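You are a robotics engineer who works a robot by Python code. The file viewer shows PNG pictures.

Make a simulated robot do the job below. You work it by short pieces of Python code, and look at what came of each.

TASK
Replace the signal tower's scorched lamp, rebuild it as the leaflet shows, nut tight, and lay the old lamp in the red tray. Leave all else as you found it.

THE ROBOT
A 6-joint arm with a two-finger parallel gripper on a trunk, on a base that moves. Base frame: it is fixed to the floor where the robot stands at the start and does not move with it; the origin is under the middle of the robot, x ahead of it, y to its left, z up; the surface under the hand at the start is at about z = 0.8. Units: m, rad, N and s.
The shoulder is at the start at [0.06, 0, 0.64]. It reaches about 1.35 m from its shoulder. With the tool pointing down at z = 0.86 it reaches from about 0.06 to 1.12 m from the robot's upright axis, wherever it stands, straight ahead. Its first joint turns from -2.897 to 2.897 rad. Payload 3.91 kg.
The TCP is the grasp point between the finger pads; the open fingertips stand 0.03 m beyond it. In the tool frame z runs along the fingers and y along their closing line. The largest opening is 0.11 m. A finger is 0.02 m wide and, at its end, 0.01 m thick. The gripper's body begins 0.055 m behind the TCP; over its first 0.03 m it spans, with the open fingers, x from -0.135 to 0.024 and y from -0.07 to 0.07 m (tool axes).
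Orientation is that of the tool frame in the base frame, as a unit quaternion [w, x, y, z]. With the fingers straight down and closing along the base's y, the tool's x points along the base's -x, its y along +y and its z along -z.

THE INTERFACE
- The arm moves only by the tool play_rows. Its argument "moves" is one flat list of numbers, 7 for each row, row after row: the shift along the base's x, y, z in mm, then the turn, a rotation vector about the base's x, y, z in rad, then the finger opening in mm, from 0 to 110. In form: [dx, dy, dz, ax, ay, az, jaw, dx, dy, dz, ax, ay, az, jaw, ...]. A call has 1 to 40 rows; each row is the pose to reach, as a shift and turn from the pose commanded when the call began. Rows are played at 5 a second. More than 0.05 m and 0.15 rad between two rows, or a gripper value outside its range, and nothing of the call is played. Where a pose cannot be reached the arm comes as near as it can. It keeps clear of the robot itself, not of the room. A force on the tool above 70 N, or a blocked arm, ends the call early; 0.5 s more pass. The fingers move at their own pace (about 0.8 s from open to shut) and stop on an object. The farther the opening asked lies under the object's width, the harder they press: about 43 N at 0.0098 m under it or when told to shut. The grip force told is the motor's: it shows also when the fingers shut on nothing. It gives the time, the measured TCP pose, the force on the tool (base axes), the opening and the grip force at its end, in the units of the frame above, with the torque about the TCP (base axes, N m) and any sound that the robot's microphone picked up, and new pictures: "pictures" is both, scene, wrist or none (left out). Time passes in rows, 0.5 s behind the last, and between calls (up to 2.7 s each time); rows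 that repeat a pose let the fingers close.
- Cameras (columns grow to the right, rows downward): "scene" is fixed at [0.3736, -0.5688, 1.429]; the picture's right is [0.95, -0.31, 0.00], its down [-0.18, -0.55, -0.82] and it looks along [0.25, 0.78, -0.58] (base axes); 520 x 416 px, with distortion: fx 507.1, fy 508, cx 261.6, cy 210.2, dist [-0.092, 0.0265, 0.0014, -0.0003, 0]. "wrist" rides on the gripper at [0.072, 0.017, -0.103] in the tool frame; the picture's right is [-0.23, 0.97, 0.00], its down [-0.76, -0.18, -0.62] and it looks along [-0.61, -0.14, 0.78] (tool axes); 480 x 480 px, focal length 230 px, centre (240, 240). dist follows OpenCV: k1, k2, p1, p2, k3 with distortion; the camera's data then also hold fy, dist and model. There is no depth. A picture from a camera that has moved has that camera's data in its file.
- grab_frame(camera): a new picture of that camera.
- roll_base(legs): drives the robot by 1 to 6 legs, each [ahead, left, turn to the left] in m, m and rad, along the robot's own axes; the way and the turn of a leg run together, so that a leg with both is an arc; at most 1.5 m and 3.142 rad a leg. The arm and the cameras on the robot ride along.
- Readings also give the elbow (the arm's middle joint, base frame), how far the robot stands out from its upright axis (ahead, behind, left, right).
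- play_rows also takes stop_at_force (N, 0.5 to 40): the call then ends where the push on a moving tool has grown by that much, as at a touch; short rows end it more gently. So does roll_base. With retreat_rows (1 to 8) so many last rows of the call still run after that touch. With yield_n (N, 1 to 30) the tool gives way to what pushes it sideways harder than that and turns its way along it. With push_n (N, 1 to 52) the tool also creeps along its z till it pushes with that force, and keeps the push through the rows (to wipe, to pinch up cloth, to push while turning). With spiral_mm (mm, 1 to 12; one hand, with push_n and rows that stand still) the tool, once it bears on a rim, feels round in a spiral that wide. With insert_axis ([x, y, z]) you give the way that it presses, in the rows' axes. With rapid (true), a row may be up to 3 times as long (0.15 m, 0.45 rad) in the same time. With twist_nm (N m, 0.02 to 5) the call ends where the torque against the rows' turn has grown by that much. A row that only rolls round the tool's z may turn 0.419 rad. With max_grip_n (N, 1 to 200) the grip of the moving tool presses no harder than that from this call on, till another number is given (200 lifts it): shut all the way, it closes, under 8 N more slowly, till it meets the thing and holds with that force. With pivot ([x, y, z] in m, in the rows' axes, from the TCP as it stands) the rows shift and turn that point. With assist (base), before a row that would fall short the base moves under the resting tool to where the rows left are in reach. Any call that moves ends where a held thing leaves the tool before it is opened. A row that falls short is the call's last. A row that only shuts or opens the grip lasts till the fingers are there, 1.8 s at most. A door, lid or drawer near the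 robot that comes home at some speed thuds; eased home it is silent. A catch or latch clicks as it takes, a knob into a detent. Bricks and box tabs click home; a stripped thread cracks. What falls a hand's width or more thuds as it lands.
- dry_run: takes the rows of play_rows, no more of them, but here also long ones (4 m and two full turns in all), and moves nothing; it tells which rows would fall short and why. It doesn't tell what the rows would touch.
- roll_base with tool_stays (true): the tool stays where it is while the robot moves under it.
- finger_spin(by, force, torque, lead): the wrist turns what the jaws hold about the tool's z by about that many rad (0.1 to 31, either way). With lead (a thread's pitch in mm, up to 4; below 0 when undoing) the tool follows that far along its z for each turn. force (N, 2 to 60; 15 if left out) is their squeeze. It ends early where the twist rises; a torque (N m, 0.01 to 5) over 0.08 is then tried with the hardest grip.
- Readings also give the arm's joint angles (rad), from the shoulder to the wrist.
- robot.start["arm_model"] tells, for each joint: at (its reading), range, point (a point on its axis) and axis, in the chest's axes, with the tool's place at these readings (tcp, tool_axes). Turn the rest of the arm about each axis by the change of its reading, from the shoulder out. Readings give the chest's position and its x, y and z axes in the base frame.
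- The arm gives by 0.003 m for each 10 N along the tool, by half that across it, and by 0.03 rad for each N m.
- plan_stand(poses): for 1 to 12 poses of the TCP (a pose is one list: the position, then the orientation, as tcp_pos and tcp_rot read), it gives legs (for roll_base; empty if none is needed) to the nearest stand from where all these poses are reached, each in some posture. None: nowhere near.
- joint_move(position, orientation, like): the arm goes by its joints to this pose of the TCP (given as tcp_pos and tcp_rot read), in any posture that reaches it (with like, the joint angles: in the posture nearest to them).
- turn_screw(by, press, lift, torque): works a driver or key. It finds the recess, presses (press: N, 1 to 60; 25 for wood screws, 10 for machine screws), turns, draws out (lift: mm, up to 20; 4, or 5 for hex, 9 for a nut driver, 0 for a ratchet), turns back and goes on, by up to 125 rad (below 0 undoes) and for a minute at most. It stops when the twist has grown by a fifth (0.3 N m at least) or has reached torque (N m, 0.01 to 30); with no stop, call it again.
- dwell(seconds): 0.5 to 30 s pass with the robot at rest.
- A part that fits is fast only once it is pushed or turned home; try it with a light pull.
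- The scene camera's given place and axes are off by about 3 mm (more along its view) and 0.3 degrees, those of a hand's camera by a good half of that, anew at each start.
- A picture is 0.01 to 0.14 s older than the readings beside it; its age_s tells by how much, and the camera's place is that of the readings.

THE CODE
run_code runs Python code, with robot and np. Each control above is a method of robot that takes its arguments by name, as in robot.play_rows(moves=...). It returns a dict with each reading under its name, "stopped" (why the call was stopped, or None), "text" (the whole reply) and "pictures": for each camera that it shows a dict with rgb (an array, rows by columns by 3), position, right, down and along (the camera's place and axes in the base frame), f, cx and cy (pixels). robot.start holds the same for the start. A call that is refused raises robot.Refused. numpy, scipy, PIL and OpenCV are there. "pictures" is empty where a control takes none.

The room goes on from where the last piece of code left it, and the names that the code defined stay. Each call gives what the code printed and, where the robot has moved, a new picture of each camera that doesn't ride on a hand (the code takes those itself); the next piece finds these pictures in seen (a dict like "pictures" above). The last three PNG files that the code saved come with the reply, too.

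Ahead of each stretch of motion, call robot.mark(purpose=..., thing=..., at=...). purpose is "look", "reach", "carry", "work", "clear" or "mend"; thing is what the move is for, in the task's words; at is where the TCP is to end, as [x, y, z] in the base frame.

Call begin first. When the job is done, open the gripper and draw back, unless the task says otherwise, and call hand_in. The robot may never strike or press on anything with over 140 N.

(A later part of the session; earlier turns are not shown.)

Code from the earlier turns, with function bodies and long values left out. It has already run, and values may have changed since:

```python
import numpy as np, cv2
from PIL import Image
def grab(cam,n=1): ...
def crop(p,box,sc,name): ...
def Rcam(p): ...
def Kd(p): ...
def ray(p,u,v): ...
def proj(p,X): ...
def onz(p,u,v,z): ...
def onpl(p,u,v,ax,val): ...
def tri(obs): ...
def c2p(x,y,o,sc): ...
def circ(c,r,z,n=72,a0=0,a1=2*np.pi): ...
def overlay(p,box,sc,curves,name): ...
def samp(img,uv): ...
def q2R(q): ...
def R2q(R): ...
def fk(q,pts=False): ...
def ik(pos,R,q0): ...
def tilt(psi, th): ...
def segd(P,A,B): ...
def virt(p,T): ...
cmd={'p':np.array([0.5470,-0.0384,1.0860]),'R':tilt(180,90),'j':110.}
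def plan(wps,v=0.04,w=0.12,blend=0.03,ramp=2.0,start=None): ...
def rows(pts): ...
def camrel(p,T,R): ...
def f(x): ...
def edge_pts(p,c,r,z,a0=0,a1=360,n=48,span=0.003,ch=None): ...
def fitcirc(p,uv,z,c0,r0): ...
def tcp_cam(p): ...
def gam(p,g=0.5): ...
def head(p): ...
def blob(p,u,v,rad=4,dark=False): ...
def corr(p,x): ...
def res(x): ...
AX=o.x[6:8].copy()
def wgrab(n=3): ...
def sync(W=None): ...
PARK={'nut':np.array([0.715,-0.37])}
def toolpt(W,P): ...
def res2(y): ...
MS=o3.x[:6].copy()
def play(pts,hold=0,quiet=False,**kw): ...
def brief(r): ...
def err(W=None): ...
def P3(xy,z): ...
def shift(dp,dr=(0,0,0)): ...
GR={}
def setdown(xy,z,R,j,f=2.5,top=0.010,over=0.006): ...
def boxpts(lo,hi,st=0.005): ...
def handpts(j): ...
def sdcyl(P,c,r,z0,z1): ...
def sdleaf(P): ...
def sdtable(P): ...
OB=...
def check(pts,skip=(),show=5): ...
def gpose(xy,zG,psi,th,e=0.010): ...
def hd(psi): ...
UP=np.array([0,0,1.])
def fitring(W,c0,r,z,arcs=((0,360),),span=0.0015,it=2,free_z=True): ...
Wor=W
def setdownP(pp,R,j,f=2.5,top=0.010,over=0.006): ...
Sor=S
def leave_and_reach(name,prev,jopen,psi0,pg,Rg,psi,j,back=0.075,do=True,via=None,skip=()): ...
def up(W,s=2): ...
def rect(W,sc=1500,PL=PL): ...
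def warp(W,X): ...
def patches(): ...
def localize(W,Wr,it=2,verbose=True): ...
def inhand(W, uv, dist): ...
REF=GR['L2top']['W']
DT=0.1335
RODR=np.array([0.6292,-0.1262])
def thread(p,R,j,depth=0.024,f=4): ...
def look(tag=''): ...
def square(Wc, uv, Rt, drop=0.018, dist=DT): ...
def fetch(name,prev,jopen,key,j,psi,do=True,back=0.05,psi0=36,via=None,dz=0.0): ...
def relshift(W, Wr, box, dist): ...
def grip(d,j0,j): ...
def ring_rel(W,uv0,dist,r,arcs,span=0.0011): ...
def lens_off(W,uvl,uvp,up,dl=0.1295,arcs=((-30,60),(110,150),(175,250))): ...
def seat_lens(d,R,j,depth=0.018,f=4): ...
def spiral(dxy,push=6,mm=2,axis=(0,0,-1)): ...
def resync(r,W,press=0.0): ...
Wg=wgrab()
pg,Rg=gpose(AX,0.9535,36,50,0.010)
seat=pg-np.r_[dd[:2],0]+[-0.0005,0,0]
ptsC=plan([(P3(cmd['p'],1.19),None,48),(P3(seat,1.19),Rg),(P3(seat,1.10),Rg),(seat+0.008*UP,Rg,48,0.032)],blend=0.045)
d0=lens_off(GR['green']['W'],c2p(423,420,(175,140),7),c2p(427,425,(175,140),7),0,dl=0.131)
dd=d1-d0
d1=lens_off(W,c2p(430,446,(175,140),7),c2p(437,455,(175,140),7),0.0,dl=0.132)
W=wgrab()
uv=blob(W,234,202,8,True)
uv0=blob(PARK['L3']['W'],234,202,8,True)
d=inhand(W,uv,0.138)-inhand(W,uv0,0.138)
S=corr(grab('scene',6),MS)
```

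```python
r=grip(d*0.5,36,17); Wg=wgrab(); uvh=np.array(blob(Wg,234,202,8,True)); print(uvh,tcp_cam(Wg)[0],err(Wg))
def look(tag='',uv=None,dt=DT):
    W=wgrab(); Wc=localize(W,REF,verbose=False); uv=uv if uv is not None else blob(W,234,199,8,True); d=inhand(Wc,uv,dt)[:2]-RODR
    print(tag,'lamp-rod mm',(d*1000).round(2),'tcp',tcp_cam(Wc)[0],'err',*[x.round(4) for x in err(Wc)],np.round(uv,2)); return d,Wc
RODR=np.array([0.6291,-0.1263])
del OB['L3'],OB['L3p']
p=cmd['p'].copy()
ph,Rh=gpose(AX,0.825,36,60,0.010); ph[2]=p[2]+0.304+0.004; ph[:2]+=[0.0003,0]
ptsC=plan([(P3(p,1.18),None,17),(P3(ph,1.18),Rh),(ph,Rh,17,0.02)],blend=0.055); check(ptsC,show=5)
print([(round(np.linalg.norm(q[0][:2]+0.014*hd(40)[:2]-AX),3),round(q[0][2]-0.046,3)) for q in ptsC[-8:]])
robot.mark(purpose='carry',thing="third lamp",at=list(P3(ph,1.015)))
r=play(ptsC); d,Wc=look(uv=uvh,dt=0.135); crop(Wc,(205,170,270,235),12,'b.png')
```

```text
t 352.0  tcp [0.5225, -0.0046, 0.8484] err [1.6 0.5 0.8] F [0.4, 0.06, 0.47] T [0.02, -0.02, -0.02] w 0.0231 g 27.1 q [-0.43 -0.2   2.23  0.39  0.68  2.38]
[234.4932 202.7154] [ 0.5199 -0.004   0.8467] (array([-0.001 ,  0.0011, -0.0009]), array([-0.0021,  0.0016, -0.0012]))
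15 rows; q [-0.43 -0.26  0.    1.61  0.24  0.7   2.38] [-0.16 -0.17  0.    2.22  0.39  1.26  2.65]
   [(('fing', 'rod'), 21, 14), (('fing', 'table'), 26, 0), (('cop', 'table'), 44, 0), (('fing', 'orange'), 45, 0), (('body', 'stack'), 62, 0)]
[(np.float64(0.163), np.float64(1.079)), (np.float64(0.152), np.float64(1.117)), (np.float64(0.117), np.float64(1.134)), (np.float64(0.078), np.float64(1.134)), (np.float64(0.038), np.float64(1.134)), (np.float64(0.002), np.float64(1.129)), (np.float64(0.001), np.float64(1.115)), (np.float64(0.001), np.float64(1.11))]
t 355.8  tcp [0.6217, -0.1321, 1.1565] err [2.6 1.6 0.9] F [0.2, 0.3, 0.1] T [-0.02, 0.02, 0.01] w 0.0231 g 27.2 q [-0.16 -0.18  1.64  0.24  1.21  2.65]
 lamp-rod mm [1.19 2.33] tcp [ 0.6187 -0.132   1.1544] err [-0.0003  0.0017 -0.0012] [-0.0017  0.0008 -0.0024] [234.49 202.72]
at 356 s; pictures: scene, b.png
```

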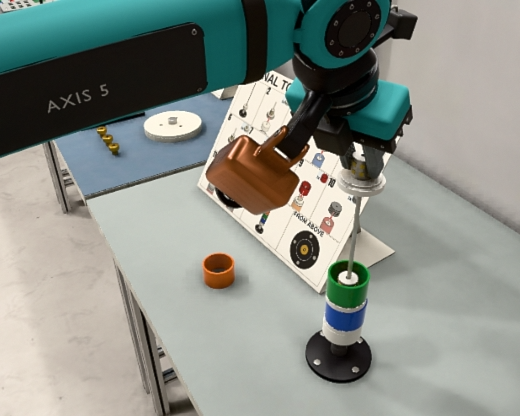

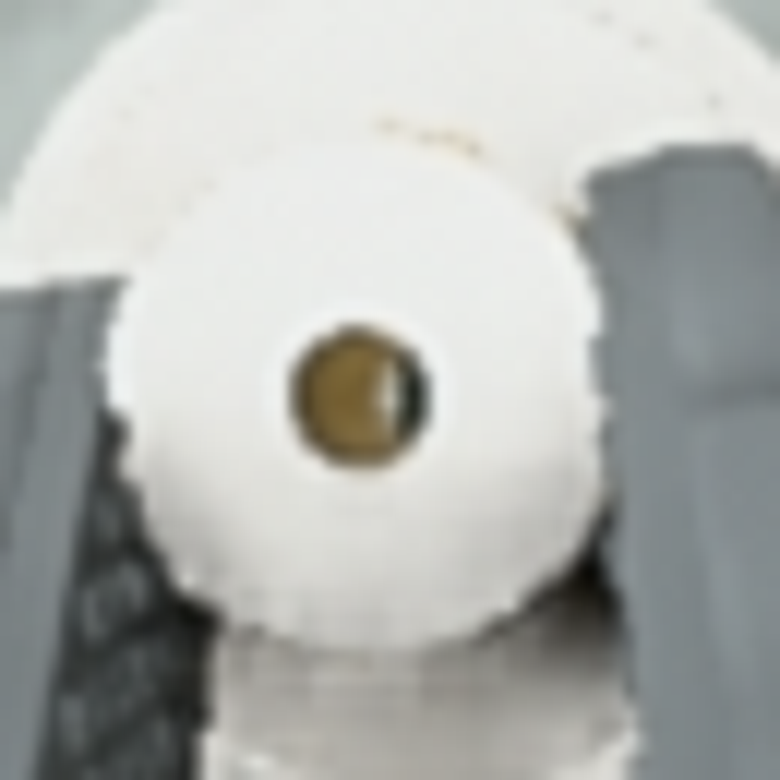

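```python
Wr3=localize(GR['L3top']['W'],REF,verbose=False); print('on rod it read',(inhand(Wr3,uvh,0.135)[:2]-RODR)*1000)
p=cmd['p']+[-0.0010,-0.0017,-0.003]
r=play([(p,Rh,17)]); d,Wc=look(uv=uvh,dt=0.135); crop(Wc,(205,170,270,235),12,'b.png')
```

```text
on rod it read [ 0.5656 -0.3827]
t 356.4  tcp [0.6202, -0.1347, 1.1518] err [ 2.1  0.7 -0.8] F [-0.3, -0.2, -0.4] T [0.02, 0.01, 0.0] w 0.0231 g 26.9 q [-0.16 -0.18  1.65  0.24  1.2   2.64]
 lamp-rod mm [ 0.55 -0.23] tcp [ 0.6181 -0.1346  1.1519] err [ 0.      0.0008 -0.0008] [-0.0013  0.0007 -0.0023] [234.49 202.72]
at 356 s; pictures: scene, b.png
```

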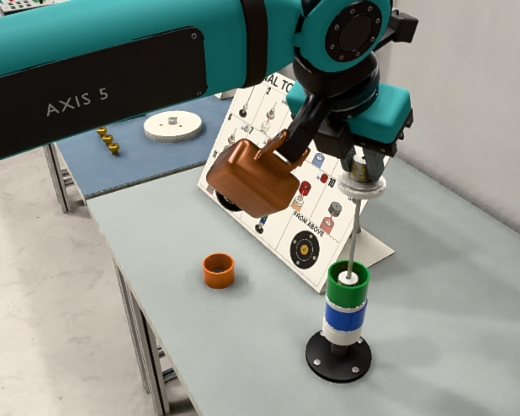

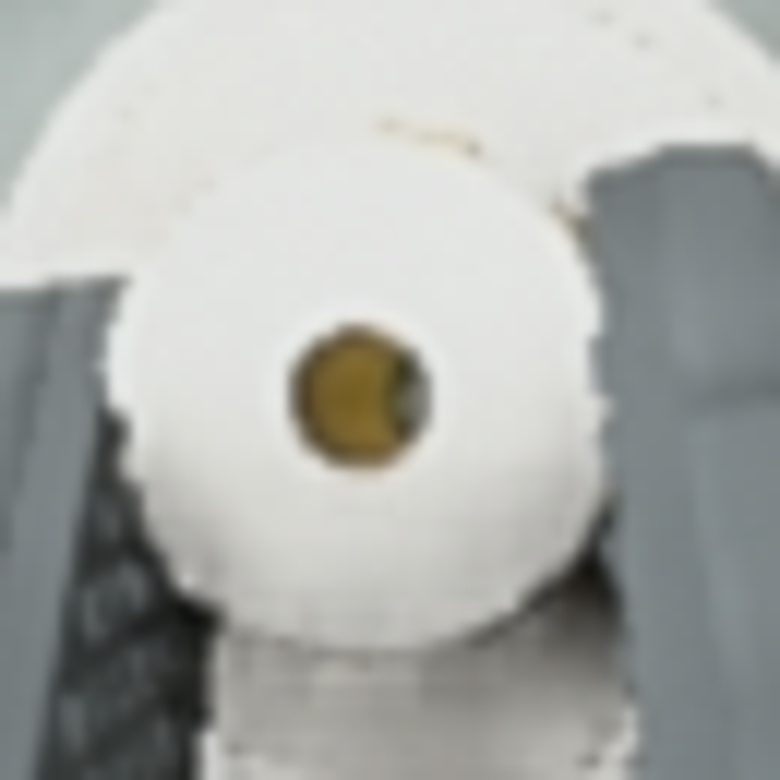

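```python
robot.mark(purpose='work',thing="third lamp",at=list(P3(cmd['p'],1.135)))
p=cmd['p']+[-0.0004,0,0]
r=thread(p,Rh,17,depth=0.02,f=4)
if r['stopped']:
    d,Wc=look(uv=uvh,dt=0.135)
else:
    seat=P3(p,1.0158); robot.mark(purpose='carry',thing="third lamp",at=list(seat))
    r=play(plan([(seat+0.009*UP,Rh,17,0.028)]))
    r=setdownP(seat,Rh,17,f=5,top=0.009,over=0.007)
    W=wgrab(); print(tcp_cam(W)[0],'was',GR['L3']['tcp'][0],err(W))
```

```text
t 358.0  tcp [0.6185, -0.1345, 1.1339] err [0.8 0.9 1.3] F [-0.2, 0.5, 0.3] T [0.05, -0.02, 0.01] w 0.0231 g 27.4 q [-0.16 -0.18  1.69  0.25  1.17  2.63]
t 359.6  tcp [0.62, -0.1353, 1.0256] err [2.3 0.1 0.8] F [0.2, 2.4, 0.2] T [0.05, 0.05, 0.01] w 0.0231 g 27.2 q [-0.16 -0.19  1.9   0.28  0.98  2.57]
t 361.3 STOP: stopped in row 5: the force on the tool changed by as much as was asked; the commanded pos tcp [0.6191, -0.1347, 1.0164] err [1.4 0.7 0. ] F [1.7, 2.4, 1.1] T [0.0, -0.07, 0.02] w 0.0231 g 27.5 q [-0.16 -0.19  1.91  0.28  0.96  2.57]
[ 0.6175 -0.1345  1.0141] was [ 0.6172 -0.1343  1.0147] (array([-0.0002,  0.001 , -0.0023]), array([-0.0022,  0.0006, -0.0007]))
at 361 s; pictures: scene
```

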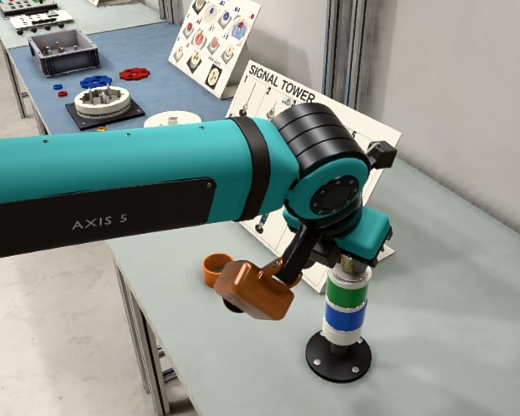

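```python
shift((0,0.0008,-0.0012))
OB['stack']=(AX,0.0275,0.8,0.981); OB['pillar']=(AX,0.0125,0.8,1.0075)
r=fetch('orange lens','third lamp',44,'orange',70,58,back=0.05)
W=wgrab(); print(err(W))
d=relshift(W,PARK['orange']['W'],(198,152,274,256),0.131)
S=corr(grab('scene',6),MS)
Image.fromarray(np.hstack([np.array(crop(w_,(305,235,385,360),8,'a.png')) for w_ in (Sor,S)])).save('a.png')
```

```text
13 rows; q [-0.62 -0.28  0.    1.92  0.28  0.62  2.52] [-0.12 -0.15  0.    2.2   0.34  1.    2.58]
   [(('fing', 'orange'), 7, 12), (('fing', 'stack'), 7, 0), (('fing', 'table'), 9, 12), (('fing', 'pillar'), 9, 0), (('fing', 'rod'), 19, 0), (('cop', 'table'), 27, 12)]
t 365.1  tcp [0.4941, 0.0883, 0.8428] err [0.6 1.9 1.8] F [-0.3, -0.2, -0.7] T [0.01, 0.02, -0.02] w 0.0705 g 0.0 q [-0.62 -0.15  2.2   0.33  0.63  2.53]
(array([-0.0008,  0.0014, -0.0008]), array([-0.0028,  0.0018, -0.0007]))
px -1.13 0.19 ncc 0.993 move mm [-0.54  0.37  0.  ]
at 365 s; pictures: scene, a.png
```

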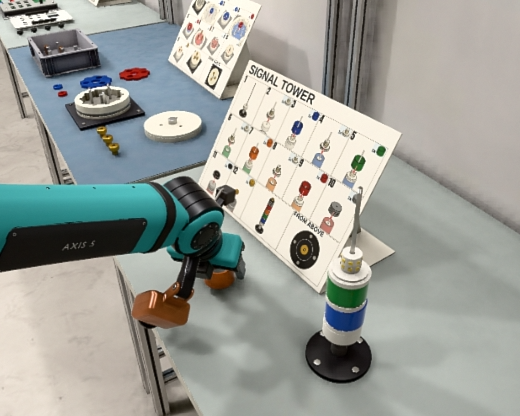

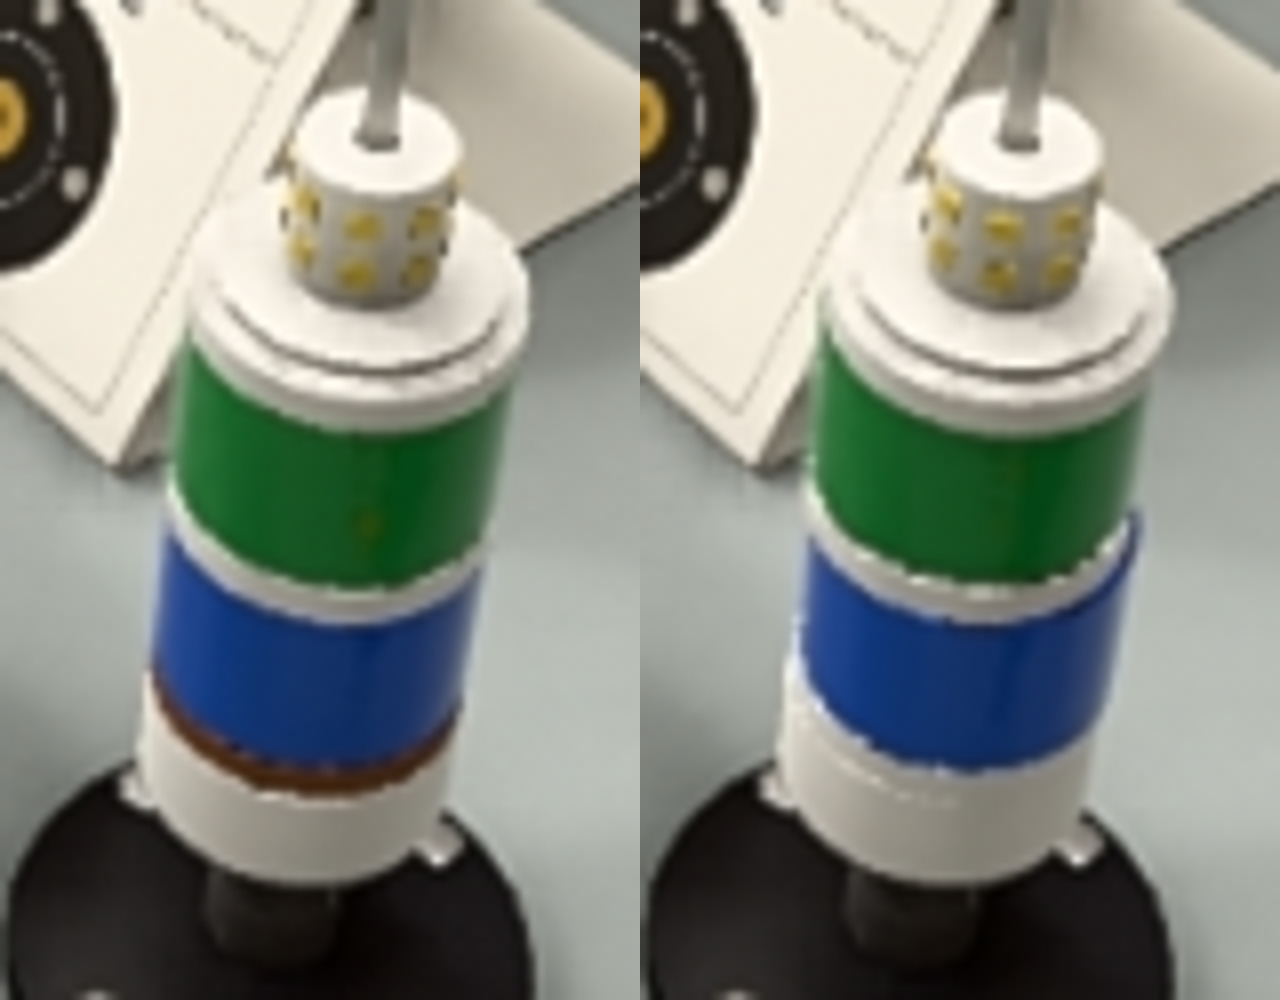

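```python
r=grip(d*0.4,65,48); Wg=wgrab(); dd=relshift(Wg,PARK['orange']['W'],(198,152,274,256),0.131); print(tcp_cam(Wg)[0],cmd['p'])
del OB['orange']
pg,Rg=gpose(AX,0.996,36,60,0.012); seat=pg-np.r_[dd[:2],0]+[-0.0003,-0.0012,0]; seat[2]=cmd['p'][2]+0.176
ptsC=plan([(P3(cmd['p'],1.19),None,48),(P3(seat,1.19),Rg),(P3(seat,1.10),Rg),(seat+0.008*UP,Rg,48,0.032)],blend=0.045); check(ptsC,show=6)
robot.mark(purpose='carry',thing="orange lens",at=list(seat))
r=play(ptsC)
W=wgrab(); print(err(W))
Image.fromarray(np.hstack([np.array(crop(w_,(175,145,295,265),7,'a.png')) for w_ in (GR['orange']['W'],W)])).save('a.png')
```

```text
t 366.9  tcp [0.4944, 0.0879, 0.8431] err [1.1 1.4 2.1] F [-0.03, 0.21, 0.03] T [0.0, 0.02, 0.01] w 0.0547 g 27.5 q [-0.62 -0.15  2.2   0.33  0.63  2.53]
px -0.03 -0.43 ncc 0.994 move mm [0.16 0.19 0.  ]
[0.4932 0.0864 0.8415] [0.4933 0.0865 0.841 ]
21 rows; q [-0.62 -0.22  0.    1.58  0.21  0.64  2.53] [-0.16 -0.15  0.    2.19  0.33  1.27  2.72]
   [(('fing', 'pillar'), 11, 20), (('fing', 'stack'), 13, 20), (('body', 'rod'), 17, 19), (('fing', 'table'), 19, 0), (('fing', 'rod'), 20, 17), (('cop', 'table'), 37, 0)]
t 371.7  tcp [0.6215, -0.1364, 1.0261] err [ 1.5 -2.5  1.1] F [0.2, -0.8, -0.6] T [-0.03, -0.01, 0.01] w 0.0547 g 27.8 q [-0.15 -0.19  1.89  0.28  0.98  2.57]
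(array([ 0.0006, -0.0012, -0.0004]), array([-0.0025, -0.0003,  0.0004]))
at 372 s; pictures: scene, a.png
```

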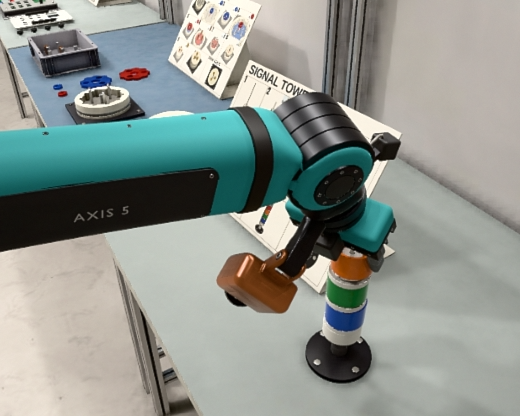

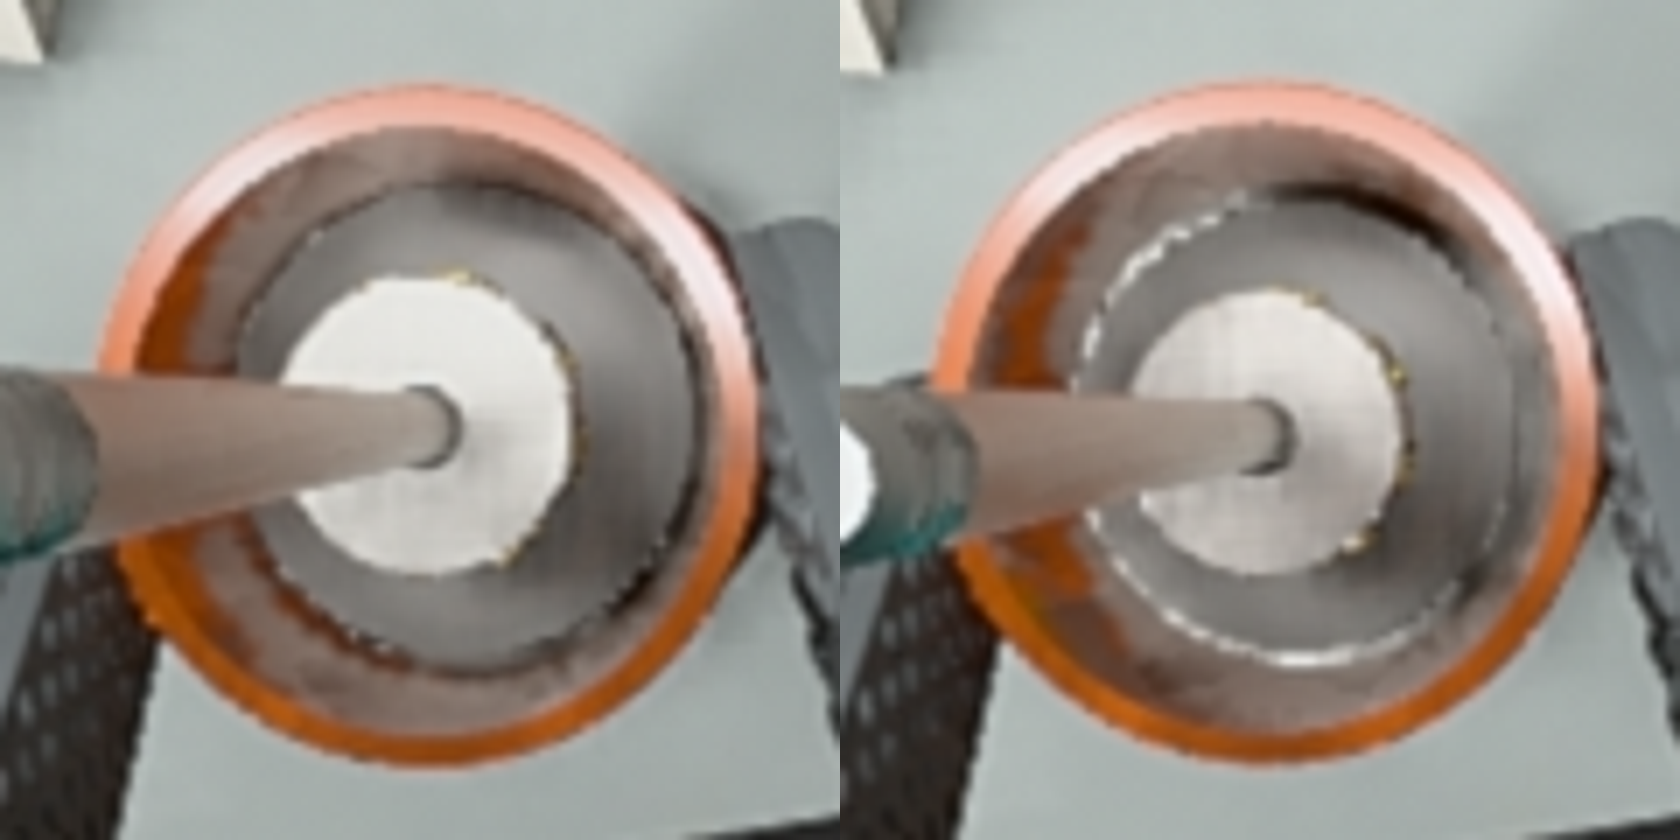

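```python
def lens_off(W,uvl,uvp,up,dl=0.1295,arcs=((-30,60),(110,150),(175,250)),parcs=((-100,50),(110,240))):
    L,rl,q=ring_rel(W,uvl,dl,0.0272,arcs); P,rp,q2=ring_rel(W,uvp,dl+0.0065+up,0.0123,parcs,0.001)
    print('lens r',round(rl,4),'pillar r',round(rp,4),'ratio',round(rp/rl,3),'fit',round(q*1e3,2),round(q2*1e3,2),'lens-lamp mm',((L-P)*1000).round(2)); return L-P
A60=dict(arcs=((0,95),(165,260)),parcs=((-170,85),))
d0=lens_off(GR['orange']['W'],c2p(427,426,(175,145),7),c2p(422,427,(175,145),7),0,dl=0.1295,**A60)
d1=lens_off(W,c2p(425,422,(175,145),7),c2p(420,433,(175,145),7),0.008,dl=0.1295,**A60)
```

```text
lens r 0.0271 pillar r 0.0125 ratio 0.46 fit 0.08 0.11 lens-lamp mm [-0.41 -0.95]
lens r 0.0271 pillar r 0.0124 ratio 0.458 fit 0.11 0.11 lens-lamp mm [ 1.1 -1.6]
at 372 s; pictures: none, as the robot has not moved
```

```python
lens_off(Wor,c2p(447,479,(150,110),5),c2p(448,485,(150,110),5),0,dl=0.1305,**A60)
p=cmd['p']+[-0.0010,0.0008,-0.002]
r=play([(p,Rg,48)]); W=wgrab()
d1=lens_off(W,c2p(425,422,(175,145),7),c2p(436,428,(175,145),7),0.006,dl=0.1295,**A60)
```

```text
lens r 0.0272 pillar r 0.0125 ratio 0.461 fit 0.12 0.1 lens-lamp mm [-0.   -0.19]
t 372.1  tcp [0.6213, -0.1347, 1.0248] err [ 2.3 -1.6  1.8] F [0.2, 0.6, 0.5] T [-0.02, -0.02, 0.0] w 0.0547 g 27.4 q [-0.16 -0.19  1.9   0.28  0.98  2.57]
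lens r 0.0271 pillar r 0.0123 ratio 0.455 fit 0.1 0.11 lens-lamp mm [ 0.37 -0.86]
at 372 s; pictures: scene
```

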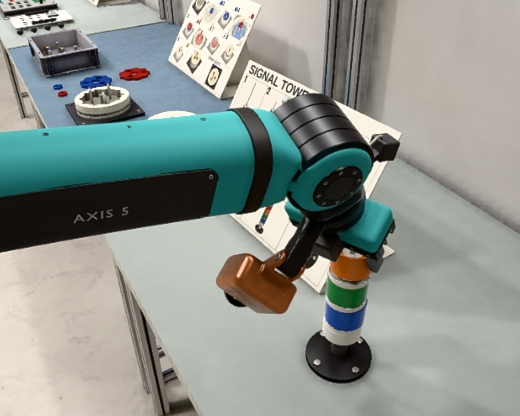

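```python
r=seat_lens(np.array([0.0004,-0.0007]),Rg,48,depth=0.013)
W=wgrab(); print(tcp_cam(W)[0],'was',GR['orange']['tcp'][0],cmd['p'])
d1=lens_off(W,c2p(425,422,(175,145),7),c2p(430,425,(175,145),7),0.0,dl=0.1295,**A60)
Image.fromarray(np.hstack([np.array(crop(w_,(175,145,295,265),7,'a.png')) for w_ in (GR['orange']['W'],W)])).save('a.png')
```

```text
t 373.8 STOP: stopped in row 5: the force on the tool changed by as much as was asked; the commanded pos tcp [0.6204, -0.1343, 1.0163] err [ 1.8 -1.9  0. ] F [1.1, 1.1, 1.9] T [0.05, 0.02, -0.01] w 0.0547 g 28.0 q [-0.16 -0.19  1.91  0.28  0.96  2.57]
[ 0.6179 -0.1335  1.0159] was [ 0.6193 -0.1324  1.0157] [ 0.6186 -0.1324  1.0163]
lens r 0.0271 pillar r 0.0125 ratio 0.462 fit 0.1 0.12 lens-lamp mm [-1.14 -0.93]
at 374 s; pictures: scene, a.png
```

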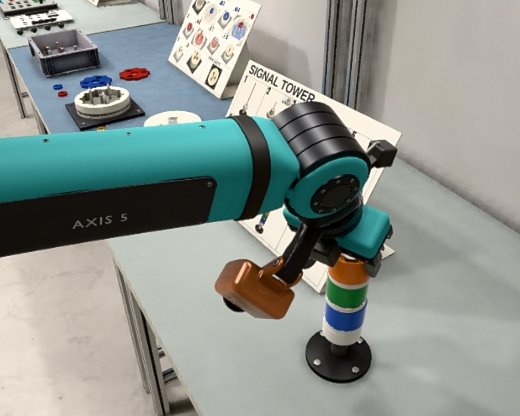

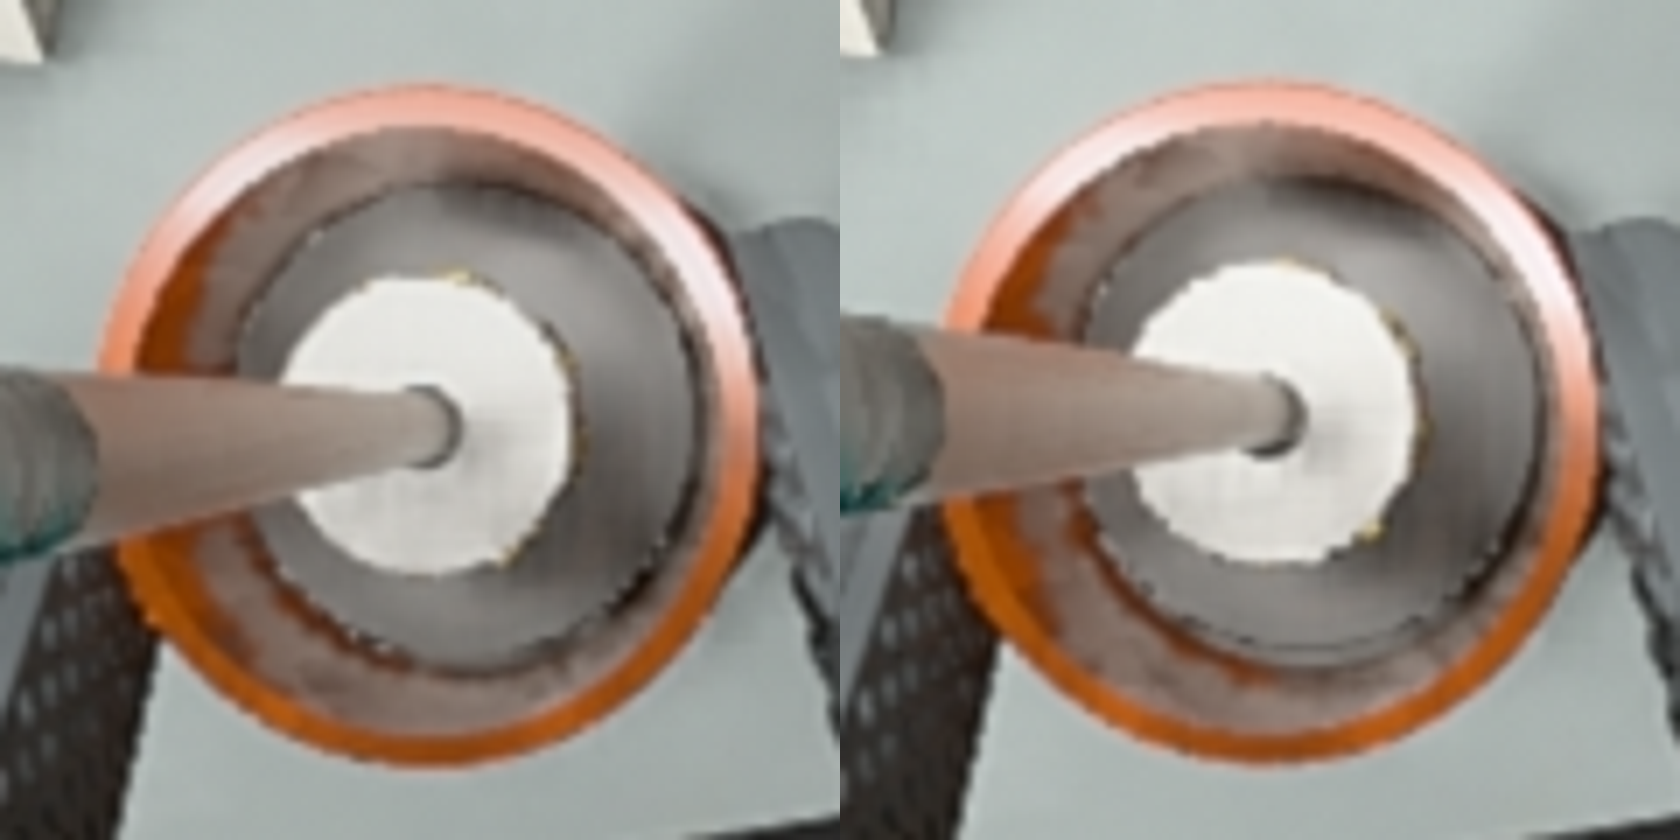

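```python
r=play([(cmd['p']+[0.0010,0.0009,0],Rg,48)]); W=wgrab()
d1=lens_off(W,c2p(425,422,(175,145),7),c2p(430,425,(175,145),7),0.0,dl=0.1295,**A60)
crop(W,(175,145,295,265),7,'a.png')
```

```text
t 374.9  tcp [0.6212, -0.1335, 1.0172] err [ 1.6 -2.   0.9] F [0.1, 0.0, 1.3] T [-0.01, 0.02, -0.03] w 0.0547 g 27.7 q [-0.16 -0.19  1.91  0.28  0.96  2.57]
lens r 0.0271 pillar r 0.0125 ratio 0.461 fit 0.1 0.09 lens-lamp mm [-0.11 -0.06]
at 375 s; pictures: scene, a.png
```

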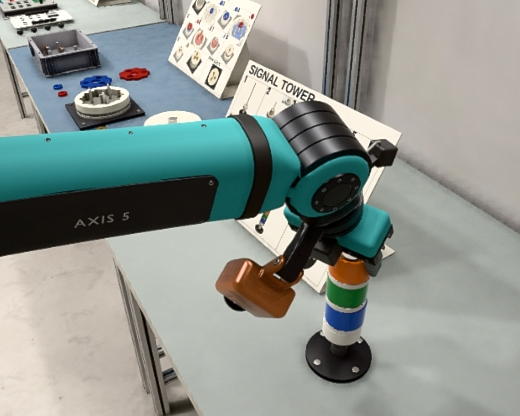

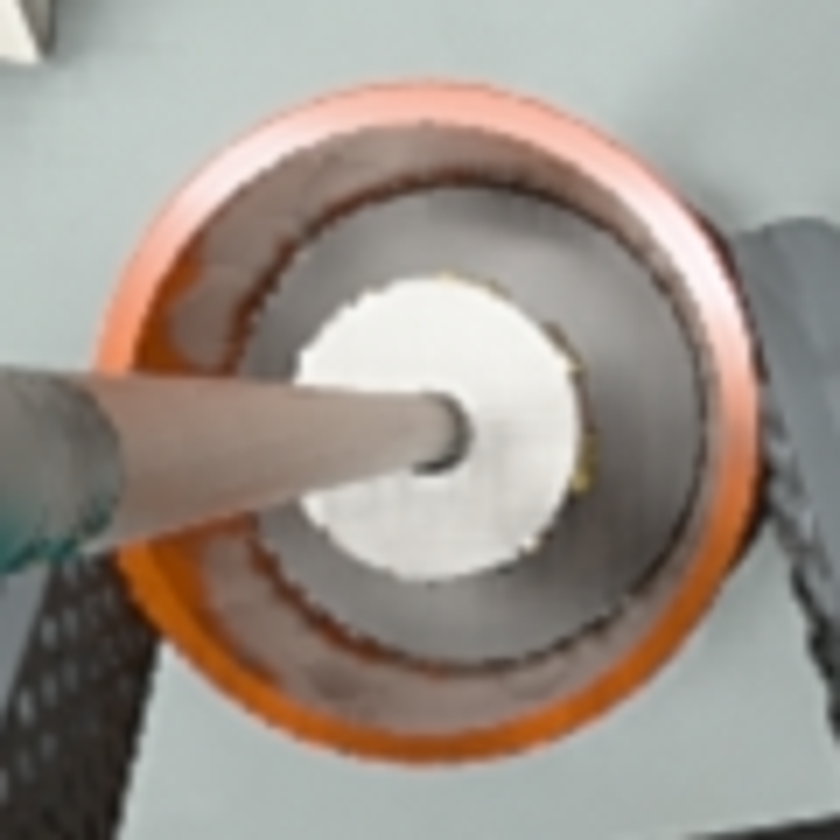

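```python
shift((0,-0.0015,0))
OB['stack']=(AX,0.0275,0.8,1.0135); del OB['pillar']
def parkxy(k,uv,dist): return inhand(PARK[k]['W'],uv,dist)[:2]
uv=blob(PARK['L4']['W'],237.5,216,7,True); xy4=onz(PARK['L4']['W'],*uv,0.838)[:2]; print(uv,xy4)
OB['L4']=(xy4,0.0275,0.8,0.812); OB['L4p']=(xy4,0.0125,0.8,0.838)
def fetch2(name,prev,jopen,pg,Rg,j,psi,do=True,back=0.055,psi0=36,via=None,h=0.075):
    w=[(cmd['p']-back*hd(psi0)+0.015*UP,None,jopen)]+(via or [])+[(pg+h*UP-0.008*hd(psi),Rg,j+2),(pg+0.03*UP,Rg,j+2),(pg,Rg,j,0.025)]
    pts=plan(w,blend=0.035,start=dict(cmd,j=float(jopen))); check(pts,show=6)
    if not do: return pts
    robot.mark(purpose='clear',thing=prev,at=list(w[0][0]))
    play([(cmd['p'],cmd['R'],jopen)],quiet=True)
    robot.mark(purpose='reach',thing=name,at=list(pg))
    return play(pts)
pg,Rg=gpose(xy4,0.8245,30,60,0.010)
r=fetch2('top lamp','orange lens',70,pg,Rg,44,30)
W=wgrab(); print(err(W))
uv=blob(W,234,202,9,True); d=inhand(W,uv,0.135)-inhand(W,uvh,0.135); print(uv,uvh,d*1000); crop(W,(0,0,480,480),2,'a.png')
```

```text
(np.float64(236.97290546505093), np.float64(216.5767845678517)) [ 0.5194 -0.2887]
11 rows; q [-0.15 -0.38  0.    1.92  0.28  0.79  2.12] [ 0.22 -0.2   0.    2.34  0.49  1.    2.56]
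   [(('fing', 'L4'), 5, 10), (('fing', 'stack'), 7, 0), (('fing', 'L4p'), 10, 10), (('fing', 'table'), 16, 10), (('body', 'rod'), 25, 0), (('fing', 'buzzer'), 26, 10)]
t 378.4  tcp [0.5096, -0.2951, 0.8494] err [2.  0.5 1.2] F [-0.3, -0.2, 0.1] T [0.02, 0.02, -0.04] w 0.0447 g 0.1 q [ 0.21 -0.33  2.34  0.49  0.79  2.12]
(array([-0.0012,  0.001 , -0.0003]), array([ 0.0015, -0.0014,  0.0004]))
(np.float64(235.6633324180911), np.float64(204.90625897948365)) [234.4932 202.7154] [-0.9812 -1.0534  0.    ]
at 378 s; pictures: scene, a.png
```

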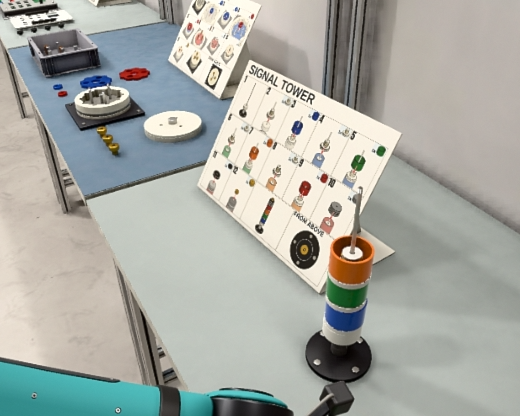

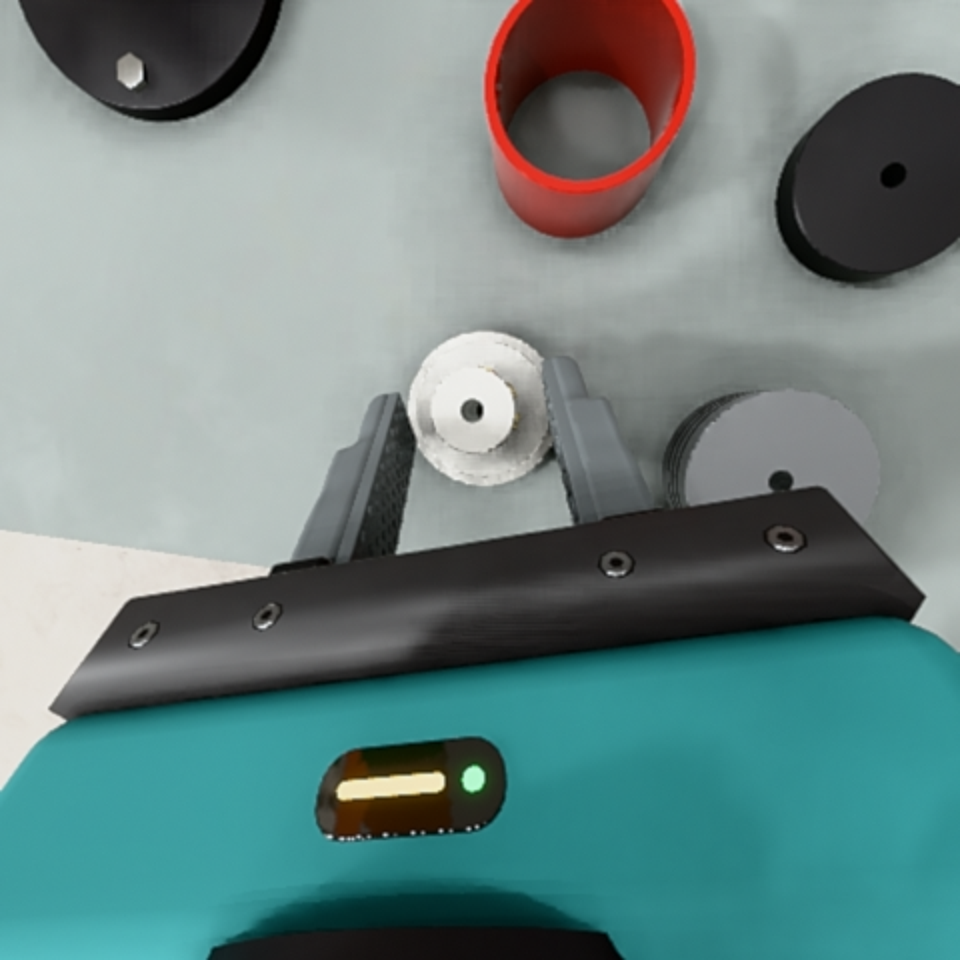

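```python
Wpk=W
r=grip(d*0.5,36,17); Wg=wgrab(); uv4=np.array(blob(Wg,234,202,8,True)); print(uv4,tcp_cam(Wg)[0],err(Wg))
del OB['L4'],OB['L4p']
p=cmd['p'].copy()
ph,Rh=gpose(AX,0.825,36,60,0.010); ph[2]=p[2]+0.304+0.004; ph[:2]+=[-0.0003,-0.0012]
ptsC=plan([(P3(p,1.18),None,17),(P3(ph,1.18),Rh),(ph,Rh,17,0.02)],blend=0.055); check(ptsC,show=5)
print([(round(np.linalg.norm(q[0][:2]+0.014*hd(36)[:2]-AX),3),round(q[0][2]-0.046,3)) for q in ptsC[-8:]])
robot.mark(purpose='carry',thing="top lamp",at=list(P3(ph,1.06)))
r=play(ptsC); d,Wc=look(uv=uv4,dt=0.136)
```

```text
t 379.8  tcp [0.5091, -0.2952, 0.8494] err [2.  0.9 1.2] F [0.34, 0.13, 0.31] T [-0.03, -0.03, 0.01] w 0.0237 g 26.8 q [ 0.21 -0.33  2.34  0.49  0.8   2.12]
[235.3556 205.2052] [ 0.5067 -0.2955  0.849 ] (array([-0.0004,  0.0006,  0.0008]), array([ 0.0016,  0.0029, -0.0017]))
16 rows; q [-0.16 -0.39  0.    1.61  0.24  0.81  2.13] [ 0.21 -0.17  0.    2.33  0.48  1.33  2.64]
   [(('fing', 'rod'), 22, 15), (('fing', 'table'), 26, 0), (('fing', 'buzzer'), 41, 0), (('fing', 'red'), 49, 0), (('body', 'buzzer'), 64, 0)]
[(np.float64(0.188), np.float64(1.114)), (np.float64(0.155), np.float64(1.133)), (np.float64(0.116), np.float64(1.134)), (np.float64(0.077), np.float64(1.134)), (np.float64(0.038), np.float64(1.134)), (np.float64(0.002), np.float64(1.129)), (np.float64(0.001), np.float64(1.115)), (np.float64(0.001), np.float64(1.11))]
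t 383.5  tcp [0.6209, -0.1326, 1.1564] err [2.4 2.3 0.2] F [0.1, -0.1, 0.1] T [0.03, 0.01, 0.01] w 0.0237 g 25.8 q [-0.16 -0.18  1.64  0.24  1.21  2.65]
 lamp-rod mm [0.62 0.44] tcp [ 0.6193 -0.133   1.1548] err [ 0.0008  0.0019 -0.0013] [-0.0005  0.0015 -0.0049] [235.36 205.21]
at 384 s; pictures: scene
```

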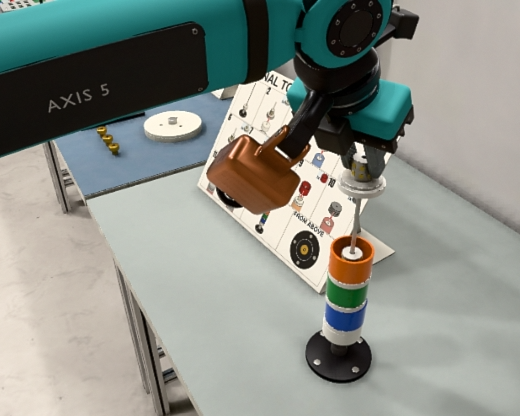

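```python
p=cmd['p']+[-0.0002,-0.0003,-0.003]
r=play([(p,Rh,17)]); d,Wc=look(uv=uv4,dt=0.136)
robot.mark(purpose='work',thing="top lamp",at=list(P3(cmd['p'],1.135)))
p=cmd['p']+np.r_[0.6*(np.array([0.0002,-0.0002])-d),0]; print(p-cmd['p'])
r=thread(p,Rh,17,depth=0.02,f=4)
zs4=0.8482+0.2125
if r['stopped']:
    d,Wc=look(uv=uv4,dt=0.136)
else:
    seat=P3(p,zs4); robot.mark(purpose='carry',thing="top lamp",at=list(seat))
    r=play(plan([(seat+0.009*UP,Rh,17,0.028)]))
    r=setdownP(seat,Rh,17,f=5,top=0.009,over=0.007)
    W=wgrab(); print(tcp_cam(W)[0],'expected z',zs4,err(W))
```

```text
t 384.3  tcp [0.6212, -0.1337, 1.1543] err [2.9 1.5 1.1] F [-0.4, 0.1, -0.8] T [-0.01, 0.01, 0.03] w 0.0237 g 26.3 q [-0.16 -0.18  1.65  0.24  1.21  2.65]
 lamp-rod mm [ 0.36 -0.06] tcp [ 0.6191 -0.1335  1.1526] err [ 0.0008  0.0018 -0.0006] [-0.0014  0.0017 -0.0052] [235.36 205.21]
[-0.0001 -0.0001  0.    ]
t 385.8  tcp [0.6203, -0.1341, 1.1343] err [2.1 1.2 1.1] F [0.4, 0.0, 0.2] T [0.07, -0.04, -0.02] w 0.0237 g 25.4 q [-0.16 -0.18  1.69  0.25  1.17  2.64]
t 387.2  tcp [0.6198, -0.1336, 1.0702] err [1.6 1.7 0.5] F [2.8, 1.8, 0.6] T [0.05, -0.02, -0.03] w 0.0238 g 25.8 q [-0.16 -0.19  1.81  0.26  1.06  2.61]
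t 388.9 STOP: stopped in row 5: the force on the tool changed by as much as was asked; the commanded pos tcp [0.6206, -0.1346, 1.062] err [2.4 0.7 0. ] F [0.4, 2.0, 1.0] T [0.09, -0.05, -0.02] w 0.0238 g 25.6 q [-0.16 -0.19  1.83  0.26  1.04  2.6 ]
[ 0.6182 -0.1348  1.0617] expected z 1.0607 (array([ 0.    ,  0.0005, -0.0003]), array([ 0.002 ,  0.0028, -0.0049]))
at 389 s; pictures: scene
```

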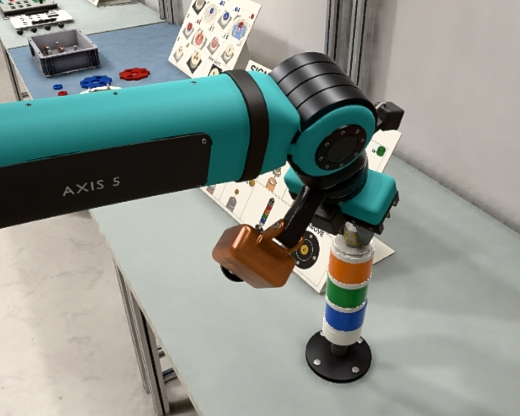

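```python
shift((0.0005,0.0008,0),(0,0.001,-0.004))
OB['stack']=(AX,0.0275,0.8,1.025); OB['pillar']=(AX,0.0125,0.8,1.0515)
x,q=fitring(PARK['red']['W'],PARK['red']['tcp'][0],0.0272,0.8375,arcs=((-10,100),(170,280)),span=0.001); print(x,q); xyr=x[:2]+[0.0005,0.0005]
OB['red']=(xyr,0.0275,0.8,0.838)
pg,Rg=gpose(xyr,0.8205,28,60,0.012)
_=fetch2('red lens','top lamp',44,pg,Rg,70,28,do=False,via=[(P3((0.585,-0.25),1.04),None,60)])
```

```text
[ 0.6126 -0.2913  0.0268] 6.794029325484993e-05
12 rows; q [-0.15 -0.27  0.    1.84  0.27  0.71  2.18] [ 0.17 -0.16  0.    2.22  0.48  1.09  2.59]
   [(('cop', 'buzzer'), 1, 11), (('fing', 'red'), 8, 11), (('fing', 'stack'), 8, 0), (('fing', 'table'), 9, 11), (('fing', 'pillar'), 9, 0), (('fing', 'rod'), 18, 0)]
at 389 s; pictures: none, as the robot has not moved
```

```python
for ps,th in [(12,60),(12,66),(28,70)]:
    pg,Rg=gpose(xyr,0.8205,ps,th,0.012)
    _=fetch2('red lens','top lamp',44,pg,Rg,70,ps,do=False,via=[(P3((0.585,-0.25),1.04),None,60)])
```

```text
12 rows; q [-0.15 -0.27  0.    1.84  0.24  0.6   2.34] [ 0.1  -0.18  0.    2.24  0.37  1.09  2.69]
   [(('fing', 'red'), 8, 11), (('fing', 'stack'), 8, 0), (('fing', 'table'), 9, 11), (('fing', 'pillar'), 9, 0), (('cop', 'buzzer'), 15, 11), (('fing', 'rod'), 18, 0)]
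12 rows; q [-0.15 -0.27  0.    1.84  0.16  0.71  2.35] [ 0.09 -0.16  0.    2.19  0.36  1.09  2.76]
   [(('fing', 'red'), 8, 11), (('fing', 'stack'), 8, 0), (('fing', 'pillar'), 9, 0), (('fing', 'table'), 9, 11), (('fing', 'rod'), 18, 0), (('cop', 'buzzer'), 21, 11)]
12 rows; q [-0.15 -0.27  0.    1.84  0.24  0.84  2.33] [ 0.12 -0.12  0.    2.15  0.37  1.09  2.59]
   [(('fing', 'red'), 8, 11), (('fing', 'stack'), 8, 0), (('fing', 'pillar'), 9, 0), (('fing', 'table'), 9, 11), (('fing', 'rod'), 18, 0), (('fing', 'cap'), 21, 11)]
at 389 s; pictures: none, as the robot has not moved
```

```python
pg,Rg=gpose(xyr,0.8205,28,70,0.012)
r=fetch2('red lens','top lamp',44,pg,Rg,70,28,via=[(P3((0.585,-0.25),1.04),tilt(33,65),60)])
W=wgrab(); e=err(W); print(e)
x,q=fitring(W,xyr,0.0272,0.8375,arcs=((0,360),),span=0.0012,it=3); print(x,q); d=x[:2]-xyr-e[0][:2]; print(d)
overlay(W,(160,130,320,290),6,[circ(x[:2],x[2],0.8375)],'a.png')
```

```text
12 rows; q [-0.15 -0.27  0.    1.84  0.24  0.84  2.39] [ 0.12 -0.12  0.    2.15  0.29  1.13  2.59]
   [(('fing', 'red'), 8, 11), (('fing', 'stack'), 8, 0), (('fing', 'pillar'), 9, 0), (('fing', 'table'), 9, 11), (('fing', 'rod'), 18, 0), (('fing', 'cap'), 21, 11)]
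t 392.4  tcp [0.6064, -0.2964, 0.8421] err [ 0.1 -2.   0.6] F [0.2, -1.0, 0.5] T [0.01, 0.01, 0.01] w 0.0705 g 0.1 q [ 0.12 -0.12  2.15  0.27  0.84  2.38]
(array([-0.0027, -0.002 , -0.001 ]), array([-0.0009,  0.001 ,  0.0063]))
[ 0.6114 -0.2916  0.027 ] 6.648595130994035e-05
[0.001  0.0012]
at 392 s; pictures: scene, a.png
```

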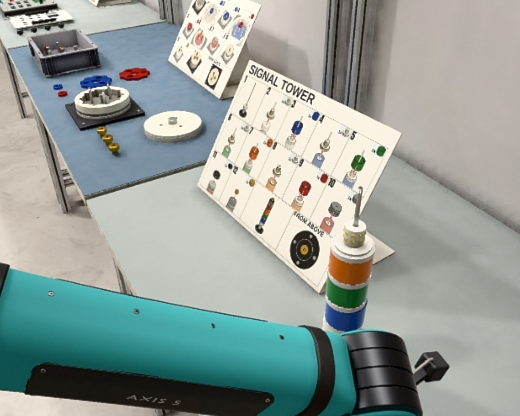

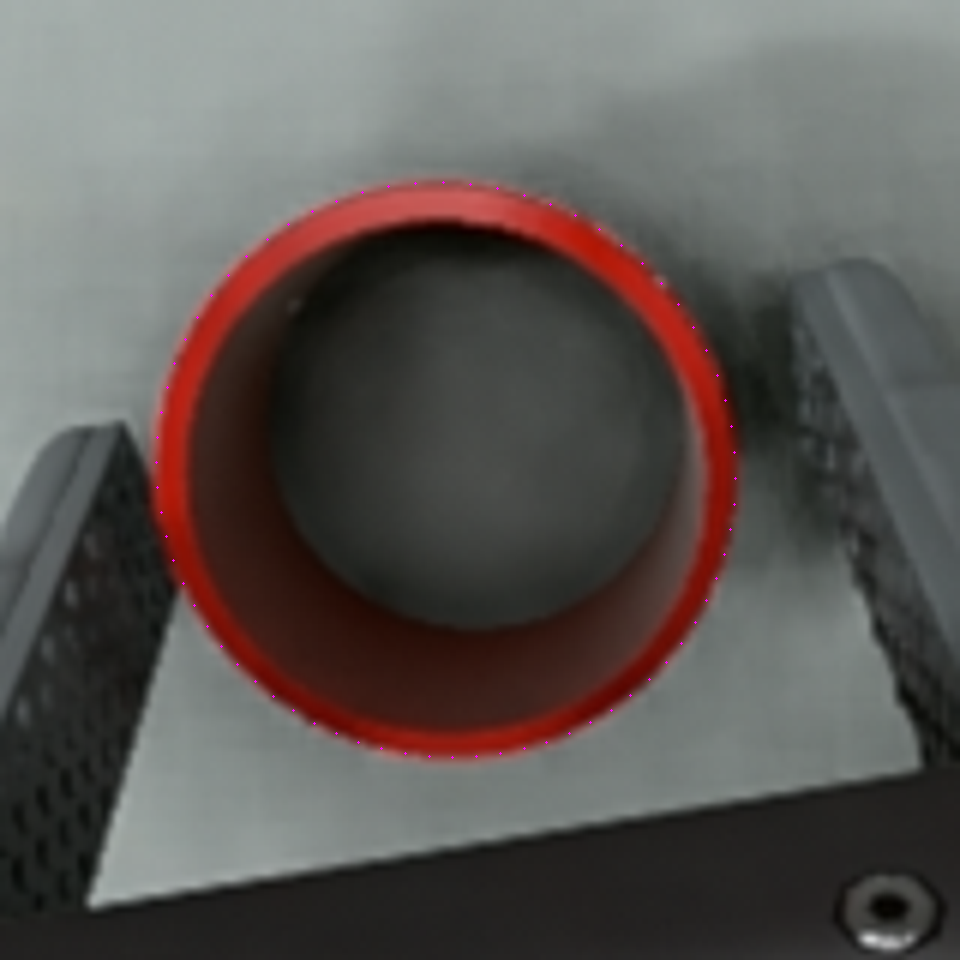

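```python
r=grip(d*0.7,65,48); Wg=wgrab(); T,R=tcp_cam(Wg)
x,q=fitring(Wg,x[:2],0.0272,0.8375,arcs=((-30,90),(150,270)),span=0.0012,it=3); print(x,q,T,cmd['p'])
dlr=Wg['position'][2]-0.8375; uvr_=proj(Wg,P3(x,0.8375))[0]; a=R.inv().apply(P3(x,0.8375)-T); print(dlr,uvr_,a)
del OB['red']
Rg=tilt(36,70); seat=P3(AX+[-0.0003,-0.0008],0.8375+0.2195)-Rg.apply(a); seat[2]=cmd['p'][2]+0.2195; print(seat)
ptsC=plan([(P3(cmd['p'],1.185),None,48),(P3(seat,1.185),Rg),(P3(seat,1.11),Rg),(seat+0.008*UP,Rg,48,0.03)],blend=0.04); check(ptsC,show=6)
robot.mark(purpose='carry',thing="red lens",at=list(seat))
r=play(ptsC)
W=wgrab(); print(err(W)); crop(W,(175,145,295,265),7,'a.png')
```

```text
t 393.4  tcp [0.6078, -0.2941, 0.8401] err [ 0.8 -0.6 -1.4] F [0.06, -0.18, 0.01] T [-0.03, 0.0, -0.04] w 0.0549 g 26.5 q [ 0.12 -0.12  2.14  0.26  0.84  2.38]
[ 0.6117 -0.2907  0.0263] 0.00011627499604921314 [ 0.606  -0.2944  0.8403] [ 0.607  -0.2935  0.8415]
0.1259933995357233 [234.0334 215.1296] [ 0.0054 -0.0006  0.005 ]
[ 0.6244 -0.131   1.061 ]
18 rows; q [-0.19 -0.18  0.    1.51  0.15  0.86  2.39] [ 0.12 -0.11  0.    2.13  0.26  1.45  2.7 ]
   [(('fing', 'pillar'), 10, 16), (('fing', 'stack'), 12, 17), (('fing', 'table'), 18, 0), (('fing', 'rod'), 20, 15), (('body', 'rod'), 23, 17), (('cop', 'buzzer'), 34, 0)]
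t 397.6  tcp [0.627, -0.1309, 1.0687] err [ 2.6  0.1 -0.3] F [0.1, 0.6, -0.6] T [0.02, 0.0, 0.03] w 0.0549 g 26.5 q [-0.19 -0.13  1.73  0.15  1.22  2.68]
(array([-0.0011,  0.0005, -0.0029]), array([-0.0036,  0.0006, -0.0001]))
at 398 s; pictures: scene, a.png
```

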